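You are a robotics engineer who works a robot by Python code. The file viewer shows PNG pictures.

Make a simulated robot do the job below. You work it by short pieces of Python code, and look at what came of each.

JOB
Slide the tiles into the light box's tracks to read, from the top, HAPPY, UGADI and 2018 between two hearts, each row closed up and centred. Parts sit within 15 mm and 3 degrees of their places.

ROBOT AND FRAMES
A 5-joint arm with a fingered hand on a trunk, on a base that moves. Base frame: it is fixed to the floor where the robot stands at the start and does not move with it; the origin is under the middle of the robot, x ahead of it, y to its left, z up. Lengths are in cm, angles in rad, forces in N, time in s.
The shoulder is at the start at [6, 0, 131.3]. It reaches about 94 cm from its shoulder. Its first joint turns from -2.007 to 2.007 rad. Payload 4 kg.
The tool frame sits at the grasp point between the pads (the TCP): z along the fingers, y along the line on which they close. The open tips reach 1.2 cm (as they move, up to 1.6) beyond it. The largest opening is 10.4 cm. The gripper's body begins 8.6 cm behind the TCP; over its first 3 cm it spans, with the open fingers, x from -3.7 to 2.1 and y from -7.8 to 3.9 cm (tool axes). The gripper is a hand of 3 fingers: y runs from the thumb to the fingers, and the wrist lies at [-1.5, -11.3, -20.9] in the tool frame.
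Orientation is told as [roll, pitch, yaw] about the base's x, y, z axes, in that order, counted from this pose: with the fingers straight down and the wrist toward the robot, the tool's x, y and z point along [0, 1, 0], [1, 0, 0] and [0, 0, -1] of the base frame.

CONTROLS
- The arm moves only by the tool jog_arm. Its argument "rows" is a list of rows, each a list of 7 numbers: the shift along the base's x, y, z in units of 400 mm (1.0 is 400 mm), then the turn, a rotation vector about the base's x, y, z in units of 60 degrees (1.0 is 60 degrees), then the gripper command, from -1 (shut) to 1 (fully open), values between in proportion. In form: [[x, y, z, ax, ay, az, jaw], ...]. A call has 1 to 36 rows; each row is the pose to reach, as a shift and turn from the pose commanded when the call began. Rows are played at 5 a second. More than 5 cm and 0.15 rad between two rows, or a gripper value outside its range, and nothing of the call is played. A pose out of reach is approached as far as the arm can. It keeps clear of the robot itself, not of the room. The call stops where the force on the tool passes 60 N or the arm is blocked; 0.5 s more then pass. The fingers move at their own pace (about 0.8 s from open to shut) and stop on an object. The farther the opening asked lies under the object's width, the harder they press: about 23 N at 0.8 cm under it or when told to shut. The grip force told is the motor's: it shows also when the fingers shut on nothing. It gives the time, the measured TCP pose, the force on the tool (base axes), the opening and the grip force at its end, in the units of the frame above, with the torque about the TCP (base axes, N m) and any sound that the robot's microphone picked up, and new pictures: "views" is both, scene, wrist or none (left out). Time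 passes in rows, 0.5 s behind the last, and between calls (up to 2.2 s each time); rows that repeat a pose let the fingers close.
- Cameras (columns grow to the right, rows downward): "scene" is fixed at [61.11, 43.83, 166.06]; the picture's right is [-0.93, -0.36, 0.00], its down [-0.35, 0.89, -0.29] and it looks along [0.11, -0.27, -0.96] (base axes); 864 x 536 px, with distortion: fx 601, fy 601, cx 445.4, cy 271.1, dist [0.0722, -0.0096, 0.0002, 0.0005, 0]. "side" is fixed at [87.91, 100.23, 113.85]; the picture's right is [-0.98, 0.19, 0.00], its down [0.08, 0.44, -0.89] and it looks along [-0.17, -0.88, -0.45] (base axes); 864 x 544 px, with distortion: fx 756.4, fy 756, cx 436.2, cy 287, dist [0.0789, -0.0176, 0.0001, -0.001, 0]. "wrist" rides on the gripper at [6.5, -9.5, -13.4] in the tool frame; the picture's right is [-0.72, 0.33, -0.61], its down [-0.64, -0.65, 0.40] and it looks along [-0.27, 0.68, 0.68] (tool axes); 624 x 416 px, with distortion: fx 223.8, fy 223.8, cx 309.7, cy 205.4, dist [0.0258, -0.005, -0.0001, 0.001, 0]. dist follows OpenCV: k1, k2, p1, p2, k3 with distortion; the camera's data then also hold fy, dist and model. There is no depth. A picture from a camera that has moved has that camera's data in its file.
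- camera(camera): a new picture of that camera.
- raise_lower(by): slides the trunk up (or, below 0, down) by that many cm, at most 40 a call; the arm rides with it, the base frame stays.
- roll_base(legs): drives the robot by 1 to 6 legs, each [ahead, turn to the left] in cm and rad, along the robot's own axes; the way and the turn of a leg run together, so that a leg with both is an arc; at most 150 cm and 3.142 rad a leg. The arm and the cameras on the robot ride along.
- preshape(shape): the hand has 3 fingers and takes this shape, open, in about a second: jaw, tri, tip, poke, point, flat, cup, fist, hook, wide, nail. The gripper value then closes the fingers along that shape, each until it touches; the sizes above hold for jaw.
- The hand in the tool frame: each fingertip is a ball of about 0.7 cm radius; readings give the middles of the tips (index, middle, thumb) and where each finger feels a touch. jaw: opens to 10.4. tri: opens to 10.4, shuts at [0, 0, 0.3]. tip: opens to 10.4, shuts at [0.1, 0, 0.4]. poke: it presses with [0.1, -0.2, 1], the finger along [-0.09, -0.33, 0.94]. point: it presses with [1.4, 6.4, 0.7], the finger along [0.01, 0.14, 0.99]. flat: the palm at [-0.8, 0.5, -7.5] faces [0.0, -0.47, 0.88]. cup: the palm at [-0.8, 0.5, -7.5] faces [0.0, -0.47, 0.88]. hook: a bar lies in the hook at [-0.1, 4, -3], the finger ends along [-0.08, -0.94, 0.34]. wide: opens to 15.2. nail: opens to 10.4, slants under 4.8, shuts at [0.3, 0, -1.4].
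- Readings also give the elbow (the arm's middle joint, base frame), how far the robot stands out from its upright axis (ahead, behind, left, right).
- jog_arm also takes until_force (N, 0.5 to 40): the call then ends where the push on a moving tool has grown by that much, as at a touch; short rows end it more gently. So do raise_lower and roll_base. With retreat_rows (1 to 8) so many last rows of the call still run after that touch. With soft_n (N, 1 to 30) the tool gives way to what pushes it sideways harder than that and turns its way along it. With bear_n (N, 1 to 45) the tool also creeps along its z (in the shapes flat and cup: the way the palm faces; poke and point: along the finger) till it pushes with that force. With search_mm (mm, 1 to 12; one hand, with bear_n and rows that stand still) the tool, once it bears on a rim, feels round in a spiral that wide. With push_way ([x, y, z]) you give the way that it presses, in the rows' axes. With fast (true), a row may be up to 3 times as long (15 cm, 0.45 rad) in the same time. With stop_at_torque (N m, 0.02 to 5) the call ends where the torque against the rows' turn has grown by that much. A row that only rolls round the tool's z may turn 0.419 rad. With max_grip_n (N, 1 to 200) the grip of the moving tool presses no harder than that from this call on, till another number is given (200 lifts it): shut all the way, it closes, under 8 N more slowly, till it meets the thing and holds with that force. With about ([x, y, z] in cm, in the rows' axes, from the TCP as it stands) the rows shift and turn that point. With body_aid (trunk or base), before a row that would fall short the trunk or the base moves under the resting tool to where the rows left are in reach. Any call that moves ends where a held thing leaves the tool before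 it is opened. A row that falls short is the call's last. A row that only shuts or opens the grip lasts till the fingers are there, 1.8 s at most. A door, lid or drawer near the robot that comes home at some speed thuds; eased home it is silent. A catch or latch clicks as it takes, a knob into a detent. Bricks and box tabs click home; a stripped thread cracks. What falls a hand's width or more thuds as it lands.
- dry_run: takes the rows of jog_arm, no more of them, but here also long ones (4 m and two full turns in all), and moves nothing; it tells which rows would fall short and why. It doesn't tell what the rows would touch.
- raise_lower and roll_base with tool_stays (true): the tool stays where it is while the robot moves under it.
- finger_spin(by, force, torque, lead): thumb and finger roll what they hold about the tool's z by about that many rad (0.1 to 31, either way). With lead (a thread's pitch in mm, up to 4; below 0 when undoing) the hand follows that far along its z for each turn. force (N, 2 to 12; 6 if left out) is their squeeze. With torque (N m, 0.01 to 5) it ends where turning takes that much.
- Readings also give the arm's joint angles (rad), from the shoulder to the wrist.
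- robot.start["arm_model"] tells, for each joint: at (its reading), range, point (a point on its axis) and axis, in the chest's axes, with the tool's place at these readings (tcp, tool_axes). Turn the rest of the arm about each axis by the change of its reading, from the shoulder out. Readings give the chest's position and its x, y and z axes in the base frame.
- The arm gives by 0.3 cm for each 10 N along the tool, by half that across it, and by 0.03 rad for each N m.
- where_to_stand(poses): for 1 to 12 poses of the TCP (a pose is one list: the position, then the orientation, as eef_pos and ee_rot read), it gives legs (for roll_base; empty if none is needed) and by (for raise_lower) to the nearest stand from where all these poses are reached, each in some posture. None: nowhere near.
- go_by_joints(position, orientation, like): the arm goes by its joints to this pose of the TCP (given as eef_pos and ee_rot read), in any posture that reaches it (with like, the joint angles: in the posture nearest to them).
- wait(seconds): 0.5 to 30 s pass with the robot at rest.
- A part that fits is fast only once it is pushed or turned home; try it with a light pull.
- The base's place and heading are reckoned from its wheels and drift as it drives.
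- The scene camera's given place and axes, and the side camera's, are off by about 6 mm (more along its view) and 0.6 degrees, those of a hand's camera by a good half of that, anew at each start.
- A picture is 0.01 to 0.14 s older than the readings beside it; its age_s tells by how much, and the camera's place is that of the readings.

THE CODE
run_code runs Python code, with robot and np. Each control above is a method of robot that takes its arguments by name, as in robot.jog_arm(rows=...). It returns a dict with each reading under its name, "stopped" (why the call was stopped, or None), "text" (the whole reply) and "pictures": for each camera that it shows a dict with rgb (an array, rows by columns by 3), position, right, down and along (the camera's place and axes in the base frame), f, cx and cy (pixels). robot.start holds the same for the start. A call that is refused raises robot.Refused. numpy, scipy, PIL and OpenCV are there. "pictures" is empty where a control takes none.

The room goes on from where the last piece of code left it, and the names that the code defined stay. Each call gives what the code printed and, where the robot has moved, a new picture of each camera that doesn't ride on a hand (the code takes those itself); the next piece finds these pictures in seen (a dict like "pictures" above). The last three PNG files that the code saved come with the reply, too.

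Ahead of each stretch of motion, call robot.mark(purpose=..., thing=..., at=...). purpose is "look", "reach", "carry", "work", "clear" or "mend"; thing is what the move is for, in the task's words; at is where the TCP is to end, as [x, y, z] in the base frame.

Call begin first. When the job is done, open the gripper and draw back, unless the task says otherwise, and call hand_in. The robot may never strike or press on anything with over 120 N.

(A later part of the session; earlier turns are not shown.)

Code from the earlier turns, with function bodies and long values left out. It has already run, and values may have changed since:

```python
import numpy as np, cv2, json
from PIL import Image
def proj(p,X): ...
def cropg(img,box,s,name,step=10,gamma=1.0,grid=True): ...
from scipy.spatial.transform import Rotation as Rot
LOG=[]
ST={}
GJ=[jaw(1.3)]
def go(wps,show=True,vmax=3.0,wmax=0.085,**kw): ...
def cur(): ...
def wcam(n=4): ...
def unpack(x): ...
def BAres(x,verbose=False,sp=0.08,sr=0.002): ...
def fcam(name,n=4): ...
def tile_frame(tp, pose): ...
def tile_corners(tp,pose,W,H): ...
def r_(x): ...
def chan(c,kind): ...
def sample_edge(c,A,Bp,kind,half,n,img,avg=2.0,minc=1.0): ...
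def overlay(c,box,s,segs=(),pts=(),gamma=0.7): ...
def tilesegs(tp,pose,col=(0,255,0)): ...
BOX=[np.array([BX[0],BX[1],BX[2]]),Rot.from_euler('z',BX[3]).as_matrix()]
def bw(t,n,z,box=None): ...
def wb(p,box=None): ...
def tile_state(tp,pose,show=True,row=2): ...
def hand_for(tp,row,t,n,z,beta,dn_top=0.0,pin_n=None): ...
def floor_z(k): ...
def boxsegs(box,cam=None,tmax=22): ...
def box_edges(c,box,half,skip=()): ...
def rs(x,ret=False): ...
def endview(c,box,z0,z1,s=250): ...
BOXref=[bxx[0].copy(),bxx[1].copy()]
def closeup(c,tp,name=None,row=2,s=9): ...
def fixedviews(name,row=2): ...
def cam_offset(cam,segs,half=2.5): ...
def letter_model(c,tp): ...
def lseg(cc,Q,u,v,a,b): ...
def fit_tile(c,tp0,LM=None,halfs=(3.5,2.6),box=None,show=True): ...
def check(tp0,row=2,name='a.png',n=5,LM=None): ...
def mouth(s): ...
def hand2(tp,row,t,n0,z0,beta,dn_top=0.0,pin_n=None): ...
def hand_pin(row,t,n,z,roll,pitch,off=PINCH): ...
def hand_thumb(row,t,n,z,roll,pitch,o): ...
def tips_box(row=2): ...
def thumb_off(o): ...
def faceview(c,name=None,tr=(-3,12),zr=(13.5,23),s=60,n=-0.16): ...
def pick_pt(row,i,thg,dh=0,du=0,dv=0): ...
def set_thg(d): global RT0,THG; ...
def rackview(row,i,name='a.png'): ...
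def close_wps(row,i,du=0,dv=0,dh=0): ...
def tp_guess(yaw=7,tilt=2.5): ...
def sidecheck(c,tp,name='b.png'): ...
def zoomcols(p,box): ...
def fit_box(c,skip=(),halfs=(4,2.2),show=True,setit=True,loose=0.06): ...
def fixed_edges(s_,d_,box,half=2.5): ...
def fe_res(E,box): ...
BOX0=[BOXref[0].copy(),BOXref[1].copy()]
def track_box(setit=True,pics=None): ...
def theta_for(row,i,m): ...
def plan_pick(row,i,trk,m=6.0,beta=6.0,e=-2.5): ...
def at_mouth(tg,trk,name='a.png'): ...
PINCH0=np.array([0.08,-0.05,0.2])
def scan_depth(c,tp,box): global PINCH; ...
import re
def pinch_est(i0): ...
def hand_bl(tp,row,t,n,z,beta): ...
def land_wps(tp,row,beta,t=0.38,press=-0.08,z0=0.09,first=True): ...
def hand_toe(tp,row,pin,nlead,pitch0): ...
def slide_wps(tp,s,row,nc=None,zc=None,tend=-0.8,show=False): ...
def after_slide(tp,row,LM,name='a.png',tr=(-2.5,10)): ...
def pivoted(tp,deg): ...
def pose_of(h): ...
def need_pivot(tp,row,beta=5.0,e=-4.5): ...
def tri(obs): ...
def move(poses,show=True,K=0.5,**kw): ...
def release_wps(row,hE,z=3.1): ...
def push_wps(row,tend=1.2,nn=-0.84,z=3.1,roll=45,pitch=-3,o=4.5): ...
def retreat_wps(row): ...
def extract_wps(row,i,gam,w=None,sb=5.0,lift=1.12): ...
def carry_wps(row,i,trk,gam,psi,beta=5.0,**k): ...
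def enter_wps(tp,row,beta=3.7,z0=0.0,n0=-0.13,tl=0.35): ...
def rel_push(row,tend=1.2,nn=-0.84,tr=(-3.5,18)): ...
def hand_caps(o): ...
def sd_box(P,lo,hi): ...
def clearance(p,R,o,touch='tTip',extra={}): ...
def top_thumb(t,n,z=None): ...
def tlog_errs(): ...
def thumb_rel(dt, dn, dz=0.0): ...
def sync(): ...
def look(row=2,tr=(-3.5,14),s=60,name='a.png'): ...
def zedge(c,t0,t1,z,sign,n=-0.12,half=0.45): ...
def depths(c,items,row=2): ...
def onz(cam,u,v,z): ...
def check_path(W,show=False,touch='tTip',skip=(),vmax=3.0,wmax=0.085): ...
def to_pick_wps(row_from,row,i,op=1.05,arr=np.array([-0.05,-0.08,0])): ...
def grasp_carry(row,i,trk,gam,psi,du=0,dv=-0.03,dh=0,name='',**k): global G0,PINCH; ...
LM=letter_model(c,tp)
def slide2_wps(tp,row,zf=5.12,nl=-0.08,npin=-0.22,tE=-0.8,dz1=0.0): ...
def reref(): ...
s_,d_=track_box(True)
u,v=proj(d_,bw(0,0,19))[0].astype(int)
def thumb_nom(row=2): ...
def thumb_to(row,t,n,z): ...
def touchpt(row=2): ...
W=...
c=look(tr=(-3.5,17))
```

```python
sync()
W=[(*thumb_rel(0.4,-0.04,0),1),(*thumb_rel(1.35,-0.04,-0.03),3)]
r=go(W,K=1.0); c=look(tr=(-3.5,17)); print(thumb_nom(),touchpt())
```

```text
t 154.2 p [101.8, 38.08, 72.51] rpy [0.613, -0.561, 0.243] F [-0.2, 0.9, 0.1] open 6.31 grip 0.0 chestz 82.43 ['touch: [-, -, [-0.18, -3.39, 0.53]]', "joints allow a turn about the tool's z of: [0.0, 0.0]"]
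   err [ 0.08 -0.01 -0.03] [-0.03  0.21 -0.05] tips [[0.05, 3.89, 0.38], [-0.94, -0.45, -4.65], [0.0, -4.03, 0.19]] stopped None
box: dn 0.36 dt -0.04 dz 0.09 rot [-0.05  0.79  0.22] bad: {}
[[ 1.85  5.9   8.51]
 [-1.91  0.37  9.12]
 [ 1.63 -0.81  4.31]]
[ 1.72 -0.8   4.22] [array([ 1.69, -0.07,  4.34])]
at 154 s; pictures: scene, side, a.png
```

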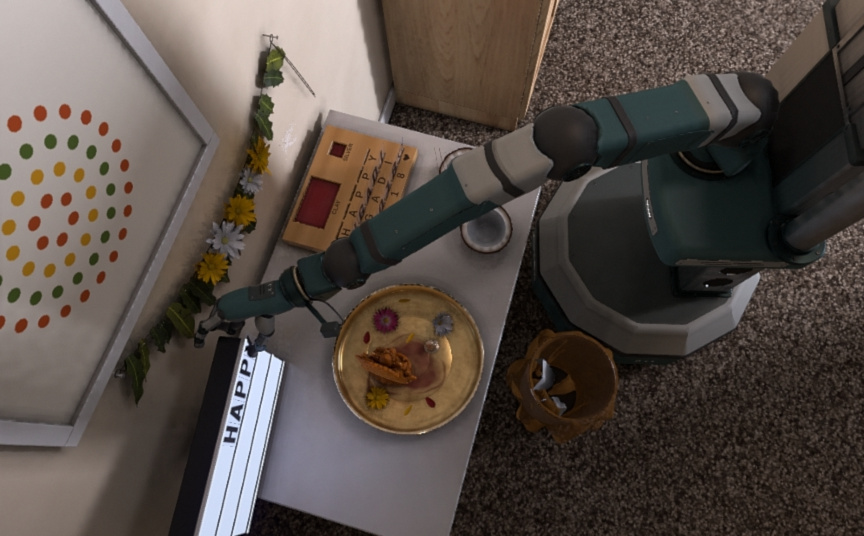

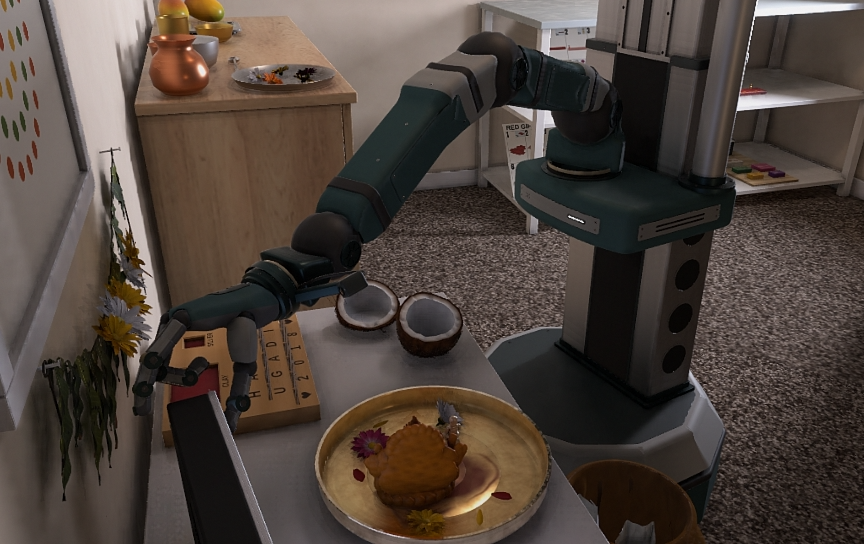

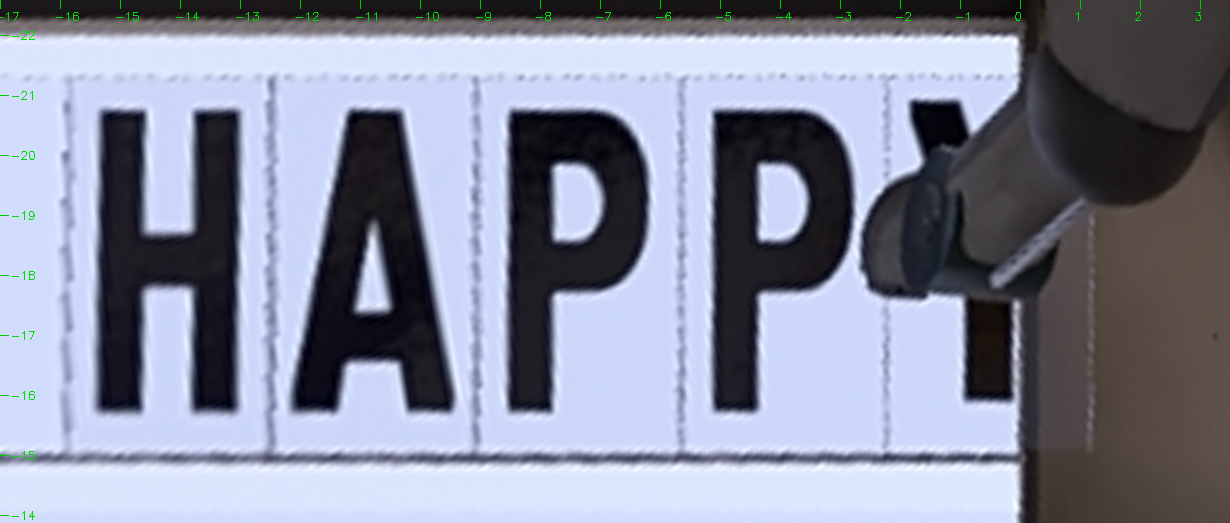

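```python
sync()
robot.mark(purpose='work',thing='row HAPPY',at=list(map(float,thumb_rel(7.5,-0.06,-0.1)[0])))
W=[(*thumb_rel(0.6,-0.04,-0.1),1),(*thumb_rel(3.8,-0.06,-0.1),5)]
r=go(W,K=1.0); c=look(tr=(-2,26),s=50); print(thumb_nom(),touchpt())
```

```text
t 155.9 p [100.7, 41.87, 72.27] rpy [0.611, -0.562, 0.286] F [-0.3, -1.4, 0.0] open 6.53 grip 0.1 chestz 82.43 ['touch: [-, -, [0.02, -3.44, 0.59]]', "joints allow a turn about the tool's z of: [0.0, 0.0]"]
   err [-0.06 -0.03 -0.13] [-0.04 -0.07  0.08] tips [[0.05, 3.89, 0.38], [-0.94, -0.45, -4.65], [0.23, -4.13, 0.35]] stopped None
box: dn 0.17 dt -0.05 dz 0.07 rot [-0.04  0.17  0.08] bad: {}
[[ 5.93  6.04  8.23]
 [ 1.94  0.68  8.9 ]
 [ 5.69 -0.8   4.04]]
[ 5.51 -0.7   4.01] [array([ 5.7 , -0.05,  4.14])]
at 156 s; pictures: scene, side, a.png
```

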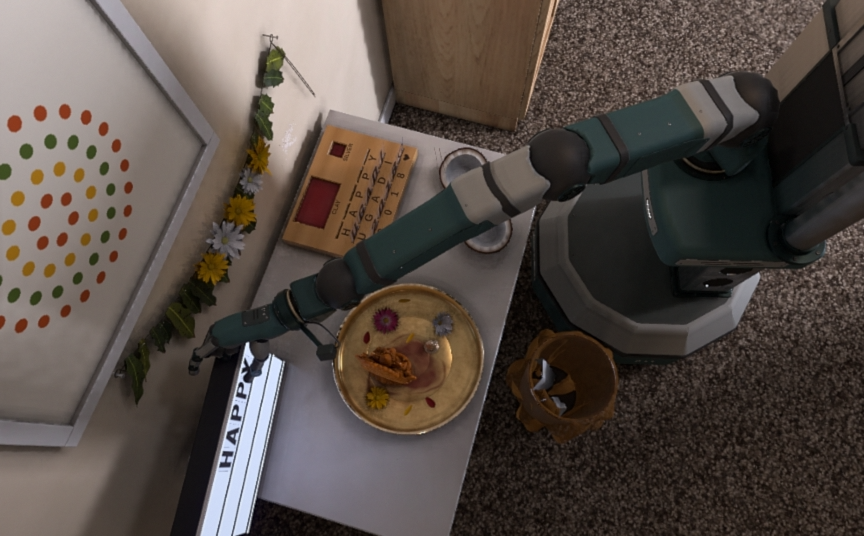

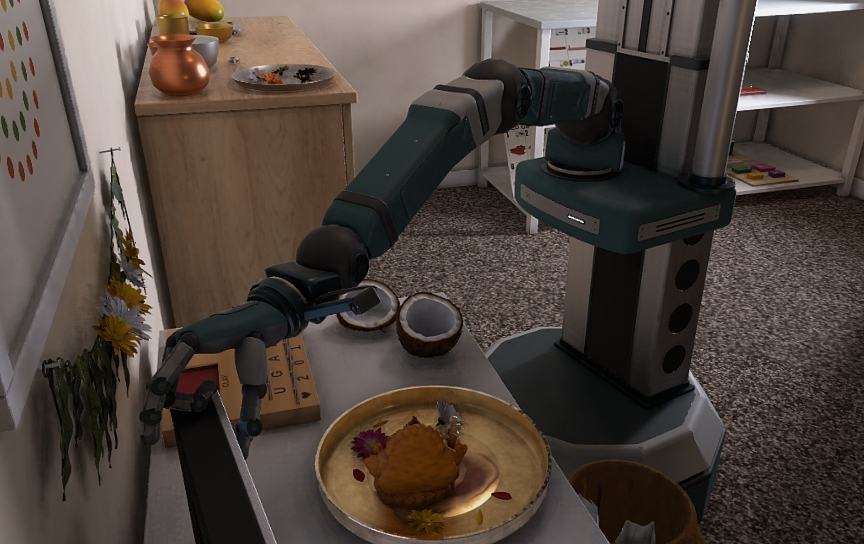

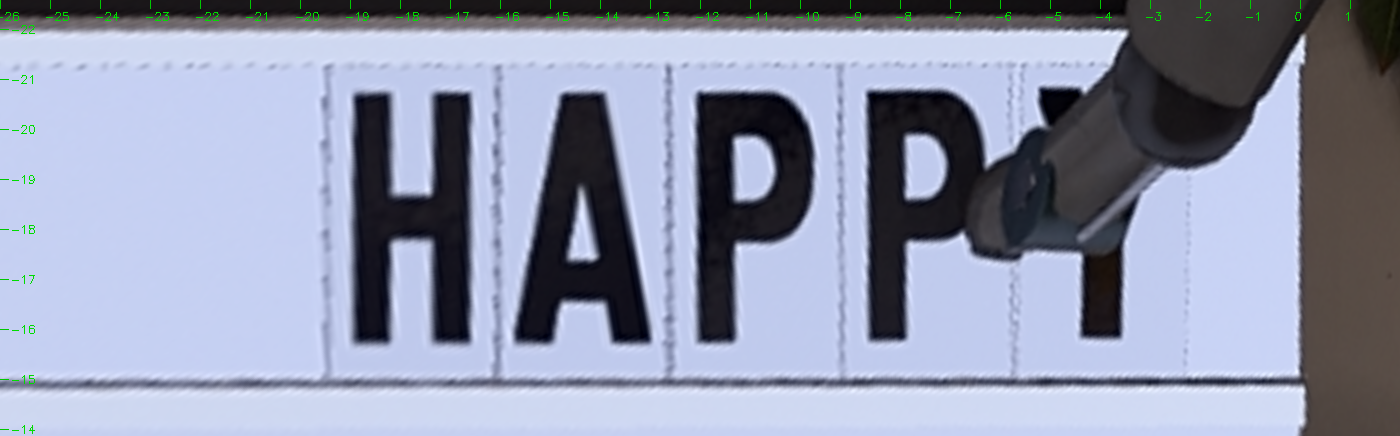

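```python
sync()
W=[(*thumb_rel(-0.05,-0.6,0.1),2),(*thumb_rel(-2.4,-0.6,0.2),2),(*thumb_rel(-2.5,-0.25,0.2),1),(*thumb_rel(-2.4,0.03,0.2),2)]
r=go(W,K=1.0); c=look(tr=(-2,26),s=50,name='b.png'); print(thumb_nom(),touchpt()); assert touchpt()
sync()
W=[(*thumb_rel(0.5,0.0,0),1),(*thumb_rel(3.6,0.0,0),5)]
r=go(W,K=1.0); c=look(tr=(-2,30),s=45); print(thumb_nom(),touchpt())
```

```text
t 158.0 p [101.31, 39.41, 72.6] rpy [0.613, -0.565, 0.26] F [-0.6, -0.7, -0.2] open 6.54 grip 0.1 chestz 82.43 ['touch: [-, -, [-0.23, -3.54, 0.57]]', "joints allow a turn about the tool's z of: [0.0, 0.0]"]
   err [-0.02 -0.05  0.09] [ 0.11 -0.06  0.03] tips [[0.05, 3.89, 0.38], [-0.94, -0.45, -4.65], [0.07, -4.17, 0.25]] stopped None
box: dn 0.24 dt -0.04 dz 0.04 rot [-0.09  0.46  0.19] bad: {'d2': 0.43}
[[ 3.29  5.92  8.59]
 [-0.56  0.46  9.22]
 [ 3.06 -0.91  4.33]]
[ 3.06 -0.8   4.33] [array([ 3.02, -0.15,  4.31])]
t 159.6 p [100.26, 42.99, 72.54] rpy [0.612, -0.56, 0.298] F [-0.4, 0.1, -0.5] open 6.54 grip 0.1 chestz 82.43 ['touch: [-, -, [-0.37, -3.6, 0.57]]', "joints allow a turn about the tool's z of: [0.0, 0.0]"]
   err [-0.13 -0.04  0.05] [-0.06  0.21  0.08] tips [[0.05, 3.89, 0.38], [-0.94, -0.45, -4.65], [0.07, -4.17, 0.25]] stopped None
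box: dn 0.13 dt 0.00 dz 0.12 rot [-0.02 -0.02  0.14] bad: {}
[[ 7.1   5.96  8.5 ]
 [ 3.05  0.65  9.19]
 [ 6.6  -0.91  4.31]]
[ 6.61 -0.79  4.31] [array([ 6.47, -0.14,  4.18])]
at 160 s; pictures: scene, side, b.png, a.png
```

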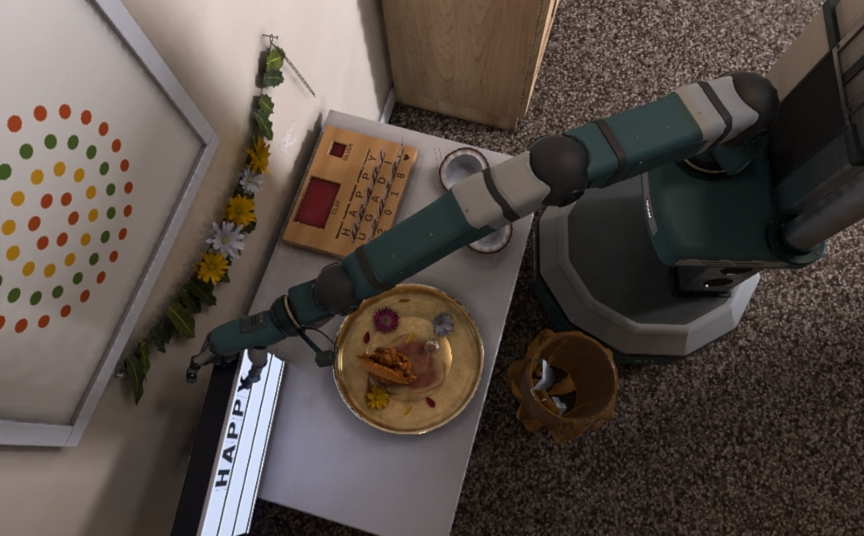

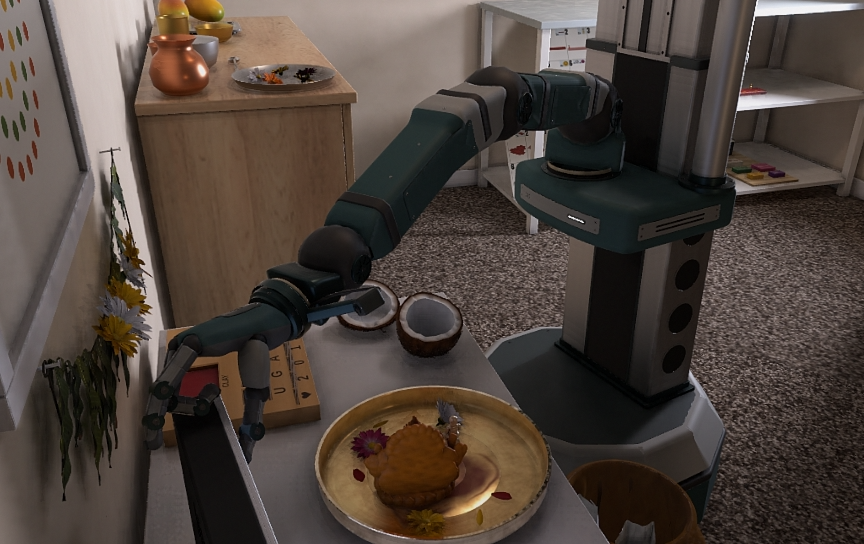

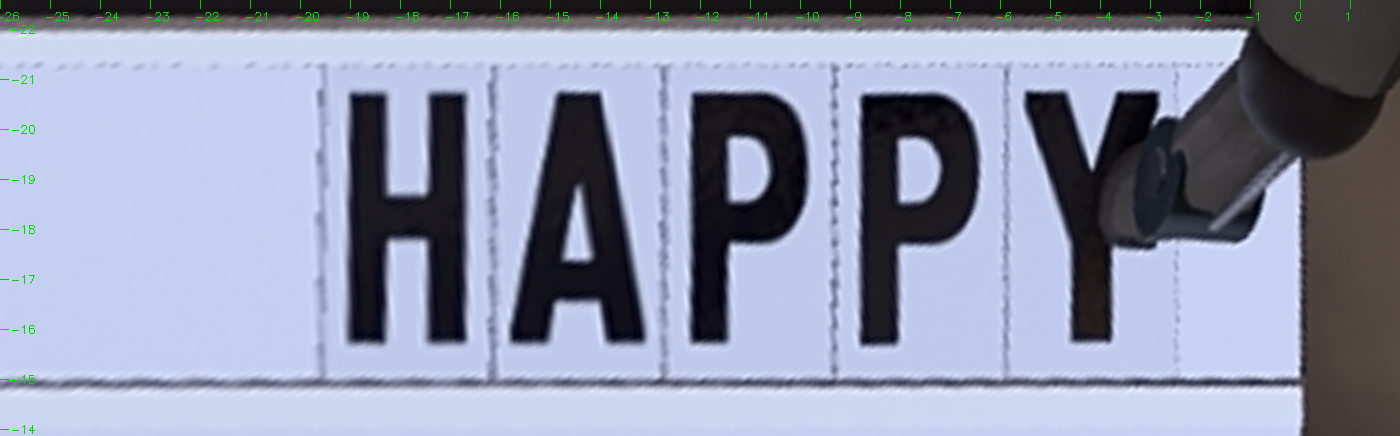

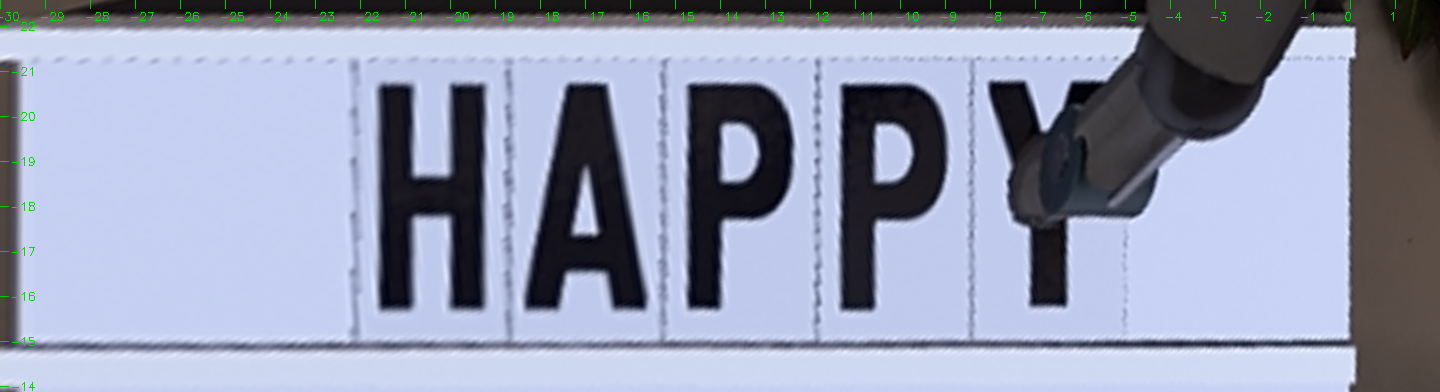

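```python
sync()
W=[(*thumb_rel(0.25,0.10,0),1),(*thumb_rel(1.35,0.13,0),3)]
r=go(W,K=1.0); c=look(tr=(-2,32),s=45); print(thumb_nom(),touchpt())
```

```text
t 160.9 p [100.29, 44.48, 72.54] rpy [0.613, -0.567, 0.309] F [-0.6, -0.3, 1.1] open 6.46 grip 0.1 chestz 82.43 ['touch: [-, -, [-0.16, -3.4, 0.69]]', "joints allow a turn about the tool's z of: [0.0, 0.0]"]
   err [ 0.17  0.08 -0.08] [ 0.14 -0.33  0.06] tips [[0.05, 3.89, 0.38], [-0.94, -0.45, -4.65], [0.26, -4.04, 0.33]] stopped None
box: dn 0.38 dt -0.00 dz 0.05 rot [0.04 0.75 0.17] bad: {'topdif': 2.34}
[[ 8.59  5.88  8.58]
 [ 4.47  0.61  9.18]
 [ 8.21 -0.83  4.37]]
[ 8.01 -0.78  4.27] [array([8.14, 0.  , 4.28])]
at 161 s; pictures: scene, side, a.png
```

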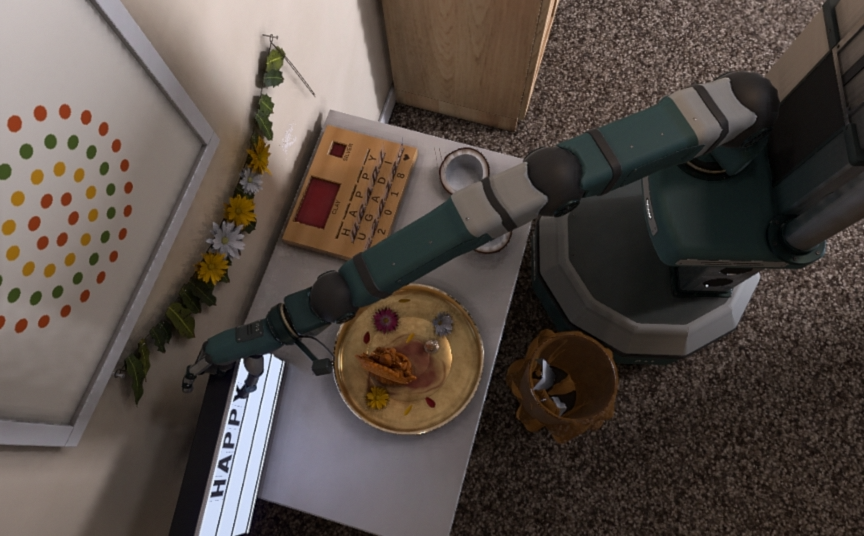

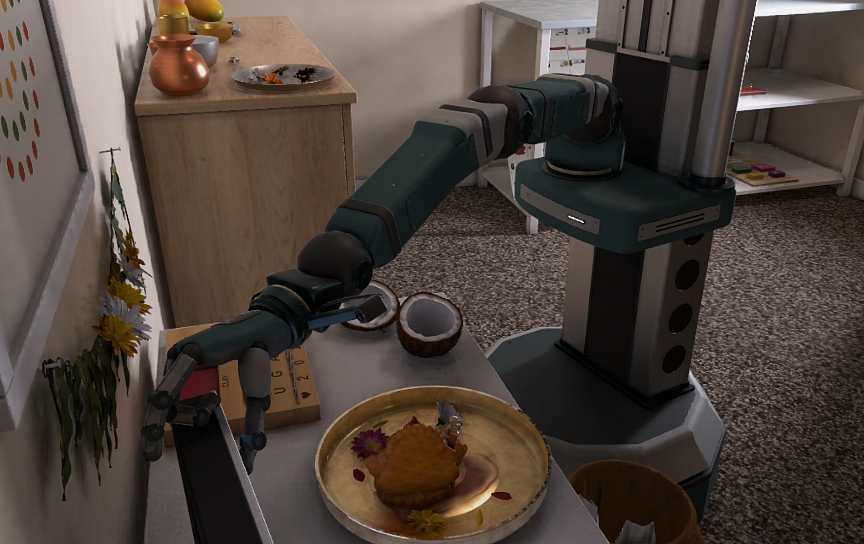

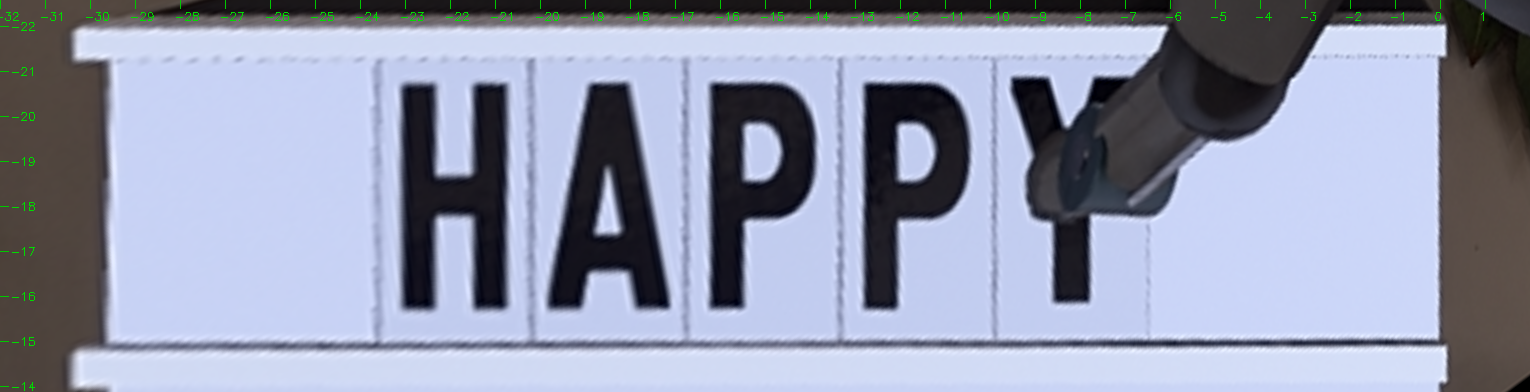

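```python
PINCH=PINCH0.copy(); sync()
Wa=[(*thumb_rel(-0.05,-0.7,0.05),2)]
BOX[:]=BOXref
gam,psi=plan_pick(1,0,1,m=6,beta=5,e=-6)
W=Wa+[(*hand_thumb(2,-1.2,-1.9,4.8,34,-24,5.8),4)]+to_pick_wps(2,1,0)
check_path(W,False)
robot.mark(purpose='reach',thing='tile U',at=list(map(float,W[-1][0])))
r=go(W,K=0.8); c=rackview(1,0); track_box(True);
```

```text
theta 22.3 gamma 9.4
least clearances [(('mTip', 'body'), (0.54, 0)), (('mMid', 'body'), (0.54, 0)), (('tTip', 'body'), (0.88, 0)), (('iTip', 'body'), (1.02, 5)), (('iMid', 'flowers'), (1.12, 6))]
Traceback (most recent call last):
  File "code115", line 9, in <module>
    r=go(W,K=0.8); c=rackview(1,0); track_box(True);
  File "code19", line 22, in go
    P=path(wps,vmax,wmax); r=move(P,show,**kw); GJ[0]=P[-1][2]; return r
                             ~~~~^^^^^^^^^^^^^
  File "code79", line 6, in move
    r=upd(robot.jog_arm(rows=rows,**kw),show)
          ~~~~~~~~~~~~~^^^^^^^^^^^^^^^^
Refused: row 8 steps farther than a row can; nothing moved
at 161 s; pictures: scene, side
```

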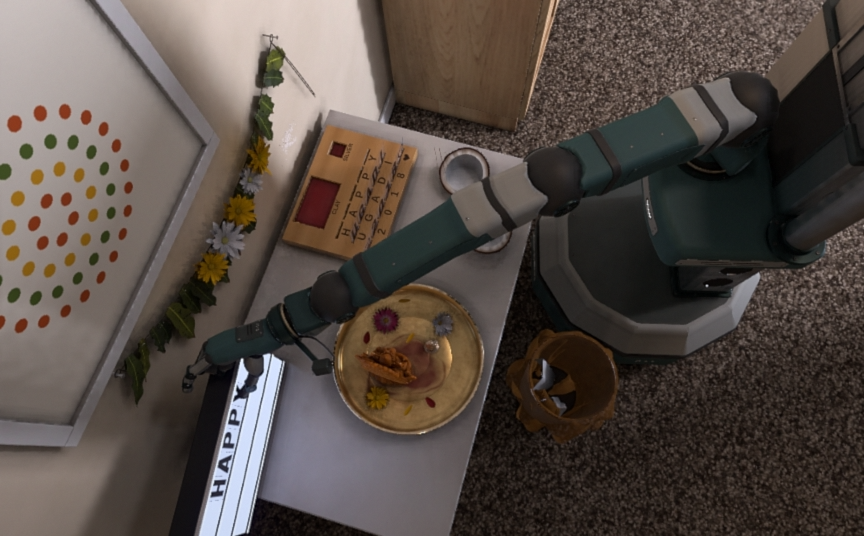

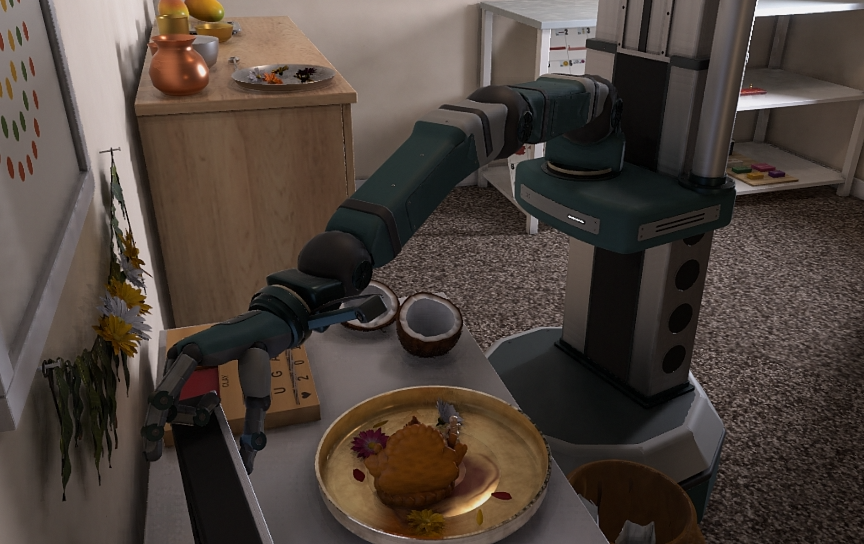

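```python
W=Wa+[(*hand_thumb(2,-1.2,-1.9,4.8,34,-24,5.8),4)]+to_pick_wps(2,1,0)
W[2]=(W[2][0],W[2][1],np.radians(-10),W[2][3],4)
check_path(W,False)
r=go(W,K=0.8); c=rackview(1,0); track_box(True);
```

```text
least clearances [(('mTip', 'body'), (0.54, 0)), (('mMid', 'body'), (0.54, 0)), (('tTip', 'body'), (0.88, 0)), (('iTip', 'body'), (1.02, 5)), (('mTip', 'rail3'), (1.2, 3))]
t 166.1 p [95.52, 6.8, 57.13] rpy [0.389, 0.001, -0.032] F [0.2, -0.9, 0.1] open 1.17 grip 0.0 chestz 82.43 ["joints allow a turn about the tool's z of: [0.0, 0.0]"]
   err [-0.16 -0.02 -0.16] [0.03 0.08 0.04] tips [[0.04, 1.22, 0.43], [-0.94, -0.45, -4.65], [0.08, -1.44, 0.31]] stopped None
pinch in rack [-7.62  4.61  3.39] slot ('U', -8.62, 4.72) misalign 6.0
box moved: n 0.605 t 1.690 yaw 0.84 {}
at 166 s; pictures: scene, side, a.png
```

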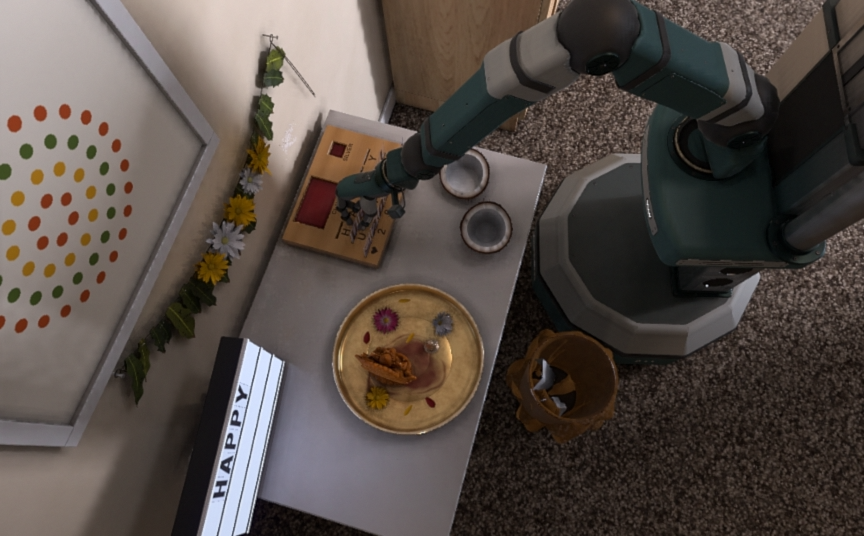

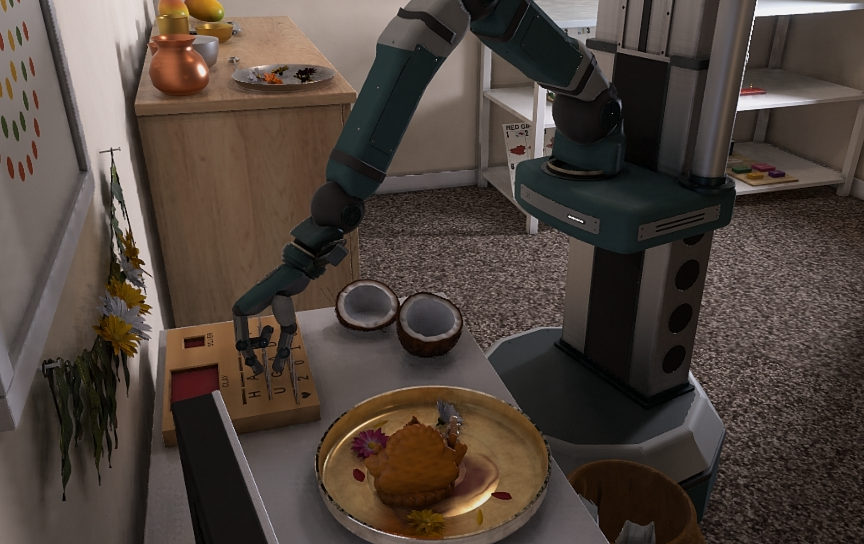

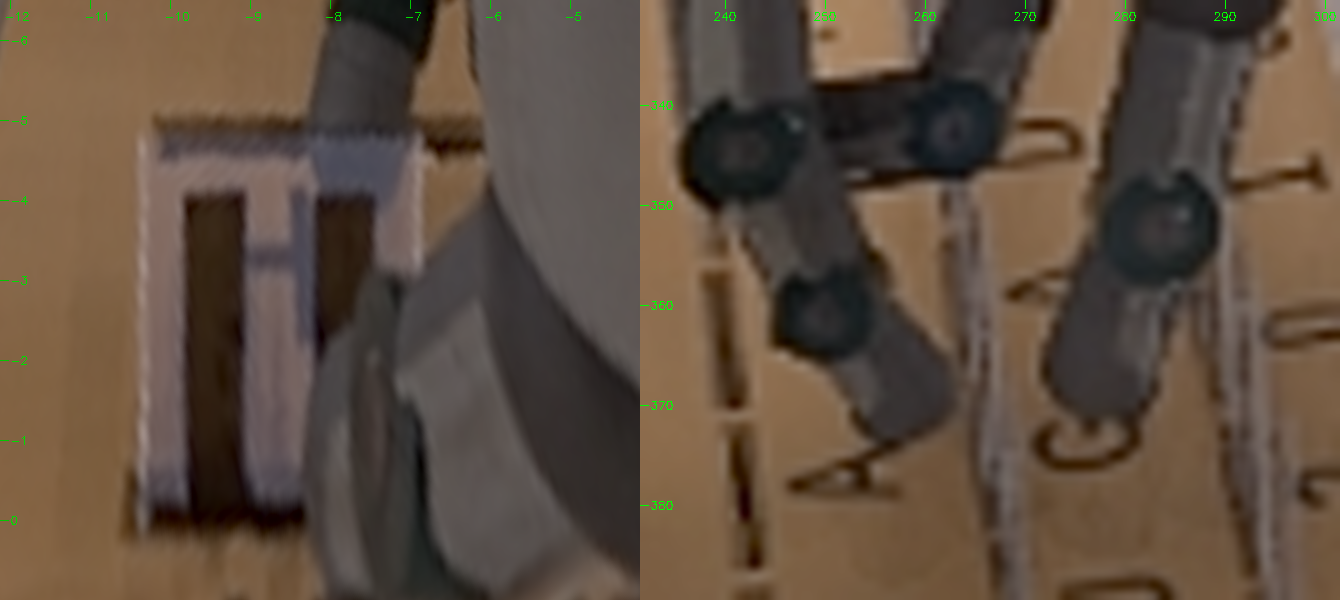

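```python
gam,psi=plan_pick(1,0,1,m=6,beta=5,e=-6); gam+=1.0
c,tp,tg=grasp_carry(1,0,1,gam,psi,dv=0.0,dh=0.05,name='tile U',sb=5.5)
```

```text
theta 22.3 gamma 8.8
t 167.7 p [95.59, 6.7, 57.4] rpy [0.387, 0.0, -0.031] F [-0.1, 0.5, -0.9] open 0.0 grip 2.7 chestz 82.43 ['mean force: [0.17, -0.32, -0.02]', 'touch: [[0.1, 0.14, 0.36], -, [0.08, -0.01, 0.35]]', "joints allow a turn about the tool's z of: [0.0, 0.0]"]
   err [-0.03 -0.04  0.05] [-0.03  0.05  0.05] tips [[0.09, 0.68, 0.39], [-0.83, -0.39, -5.23], [0.03, -0.61, 0.27]] stopped None
pinch in rack [-7.51  4.68  3.65] slot ('U', -8.62, 4.72) misalign 6.0
PINCH [0.1  0.07 0.35]
extract: w 2.71 sideways -1.32
least clearances [(('iProx', 'flowers'), (3.44, 18)), (('iTip', 'body'), (3.53, 18)), (('iTip', 'rail2'), (3.65, 18)), (('tTip', 'rail2'), (3.73, 18)), (('palm', 'flowers'), (3.74, 18))]
t 172.0 p [99.38, 31.51, 64.24] rpy [0.646, -0.015, 0.021] F [-0.6, -0.3, -0.4] open 0.0 grip 3.4 chestz 82.43 ['touch: [[0.09, 0.09, 0.46], -, [0.04, 0.01, 0.26]]', "joints allow a turn about the tool's z of: [0.0, 0.0]"]
   err [0.03 0.03 0.09] [-0.25  0.45 -0.07] tips [[0.09, 0.68, 0.39], [-0.89, -0.45, -5.31], [0.03, -0.61, 0.27]] stopped None
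PINCH [0.08 0.06 0.35]
box: dn -0.03 dt 0.01 dz -0.03 rot [-0.07 -0.17  0.  ] bad: {}
tile: in-plane -8.1 tilt 1.3 yaw 7.1 | pinch 0.65 from right, 1.50 from top | mad 0.05 out 0 n [9, 5, 8, 8] 0
  BL [-0.82 -0.53  0.62] TL [-1.56 -0.73  7.19] pinch [-4.1  -0.92  5.4 ] beta 6.4 toe-out -4.9
beta 3.5 toe-out -2.7 [33.86  0.15]
beta 5 toe-out -3.9 [35.36  0.34]
at 172 s; pictures: scene, side, b.png, a.png
```

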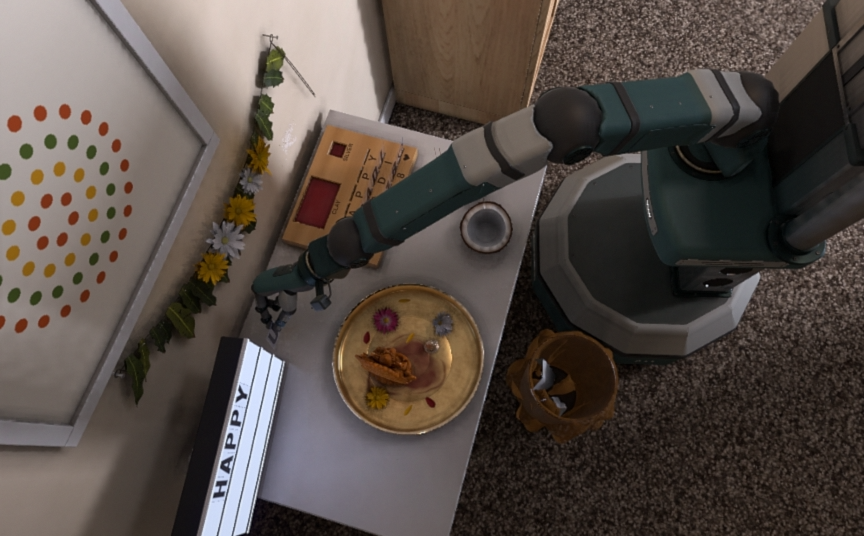

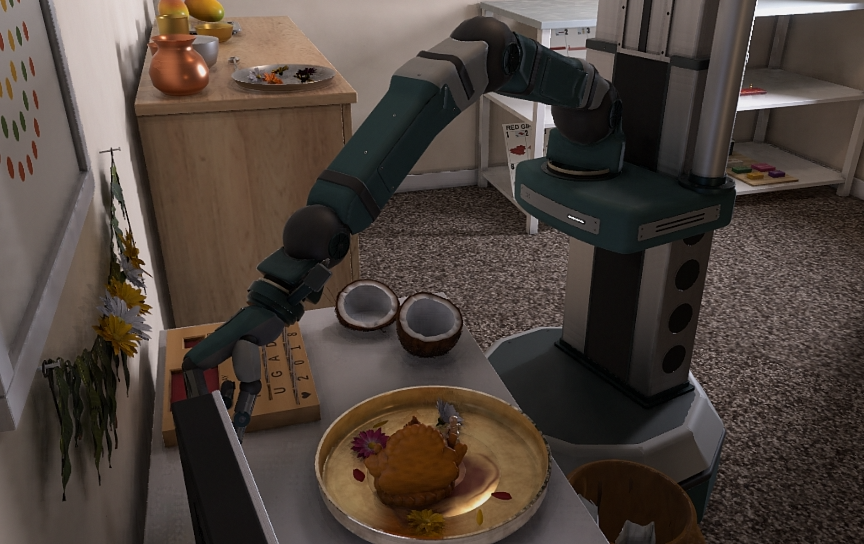

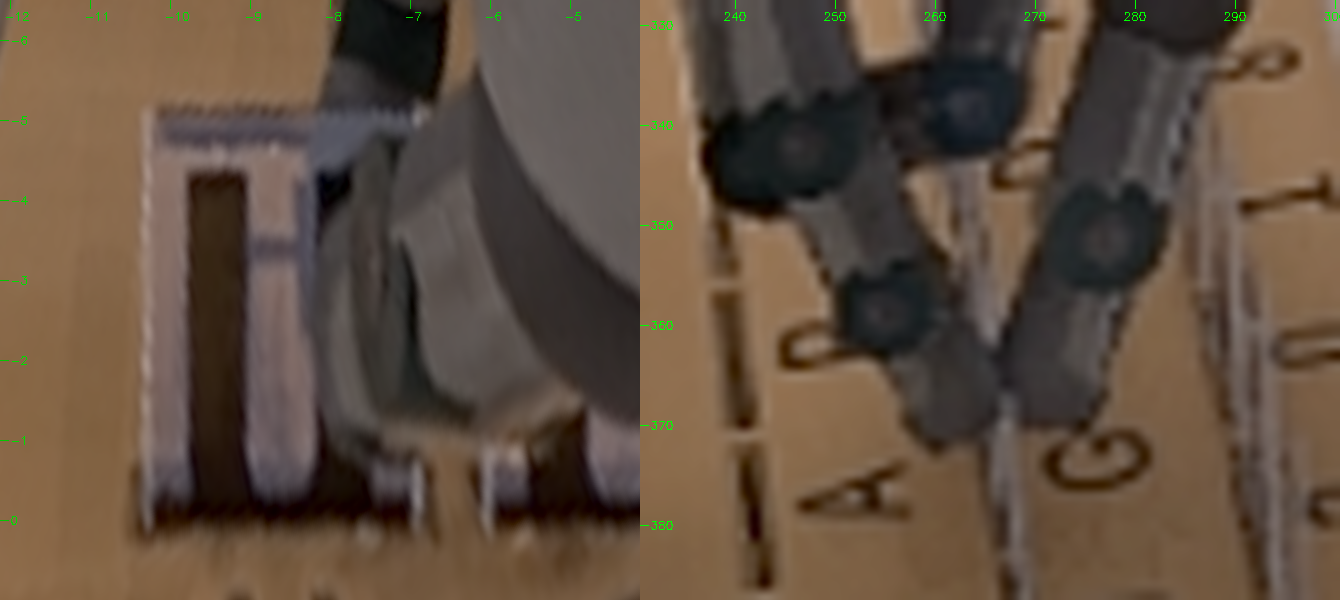

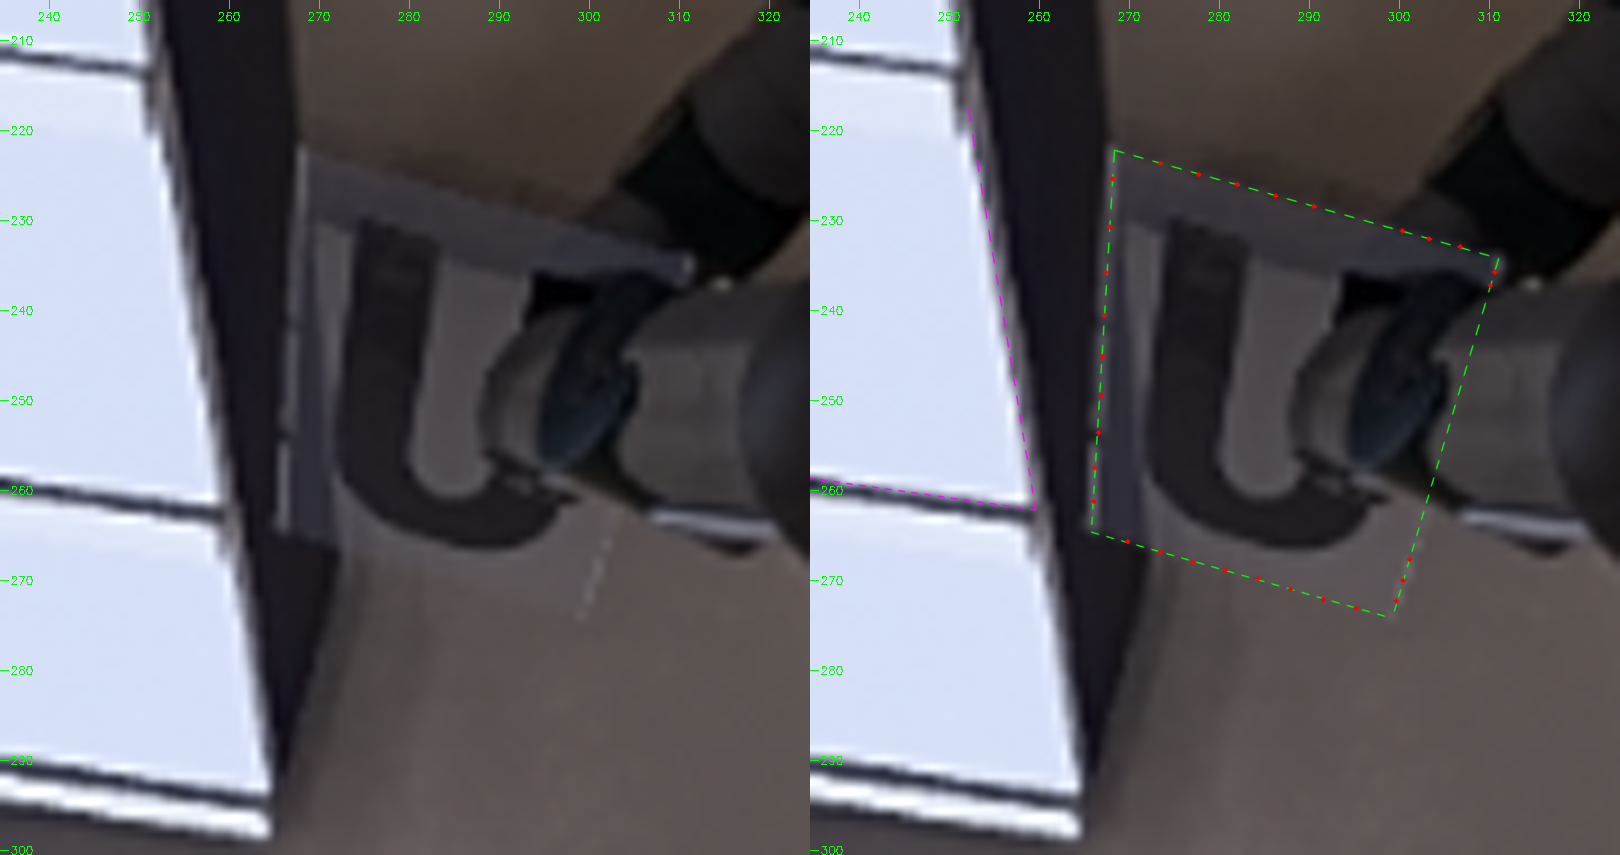

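```python
def land(tp,trk,beta=5.0,t=0.32,press=-0.1,z0=0.07):
    r=go(land_wps(tp,trk,beta,t=t,press=press,z0=z0),until_force=4,K=0.8)
    c,tp1,s=check(tp,trk,'a.png',LM=LM); print(mouth(s)); return c,tp1,s
LM=letter_model(c,tp); print(len(LM))
c,tp1,s=land(tp,1)
```

```text
30
t 173.8 p [99.86, 32.87, 63.95] rpy [0.617, 0.005, 0.039] F [-0.6, -0.1, 1.0] open 0.0 grip 3.2 chestz 82.43 ['touch: [[0.11, 0.04, 0.45], -, [0.17, -0.06, 0.29]]', "joints allow a turn about the tool's z of: [0.0, 0.0]"]
   err [ 0.2  -0.03  0.15] [ 0.04 -0.06 -0.11] tips [[0.09, 0.68, 0.39], [-0.89, -0.45, -5.31], [0.03, -0.61, 0.27]] stopped None
box: dn -0.03 dt -0.02 dz 0.02 rot [-0.04 -0.16 -0.04] bad: {}
tile: in-plane -7.3 tilt 2.5 yaw 9.2 | pinch 0.65 from right, 1.49 from top | mad 0.06 out 3 n [0, 5, 8, 6] 30
  BL [ 0.39 -0.06  0.25] TL [-0.28  0.01  6.83] pinch [-2.85 -0.08  5.07] beta 5.8 toe-out -1.8
(array([ 0.  , -0.07,  0.21]), array([0.  , 0.02, 6.86]))
at 174 s; pictures: scene, side, a.png
```

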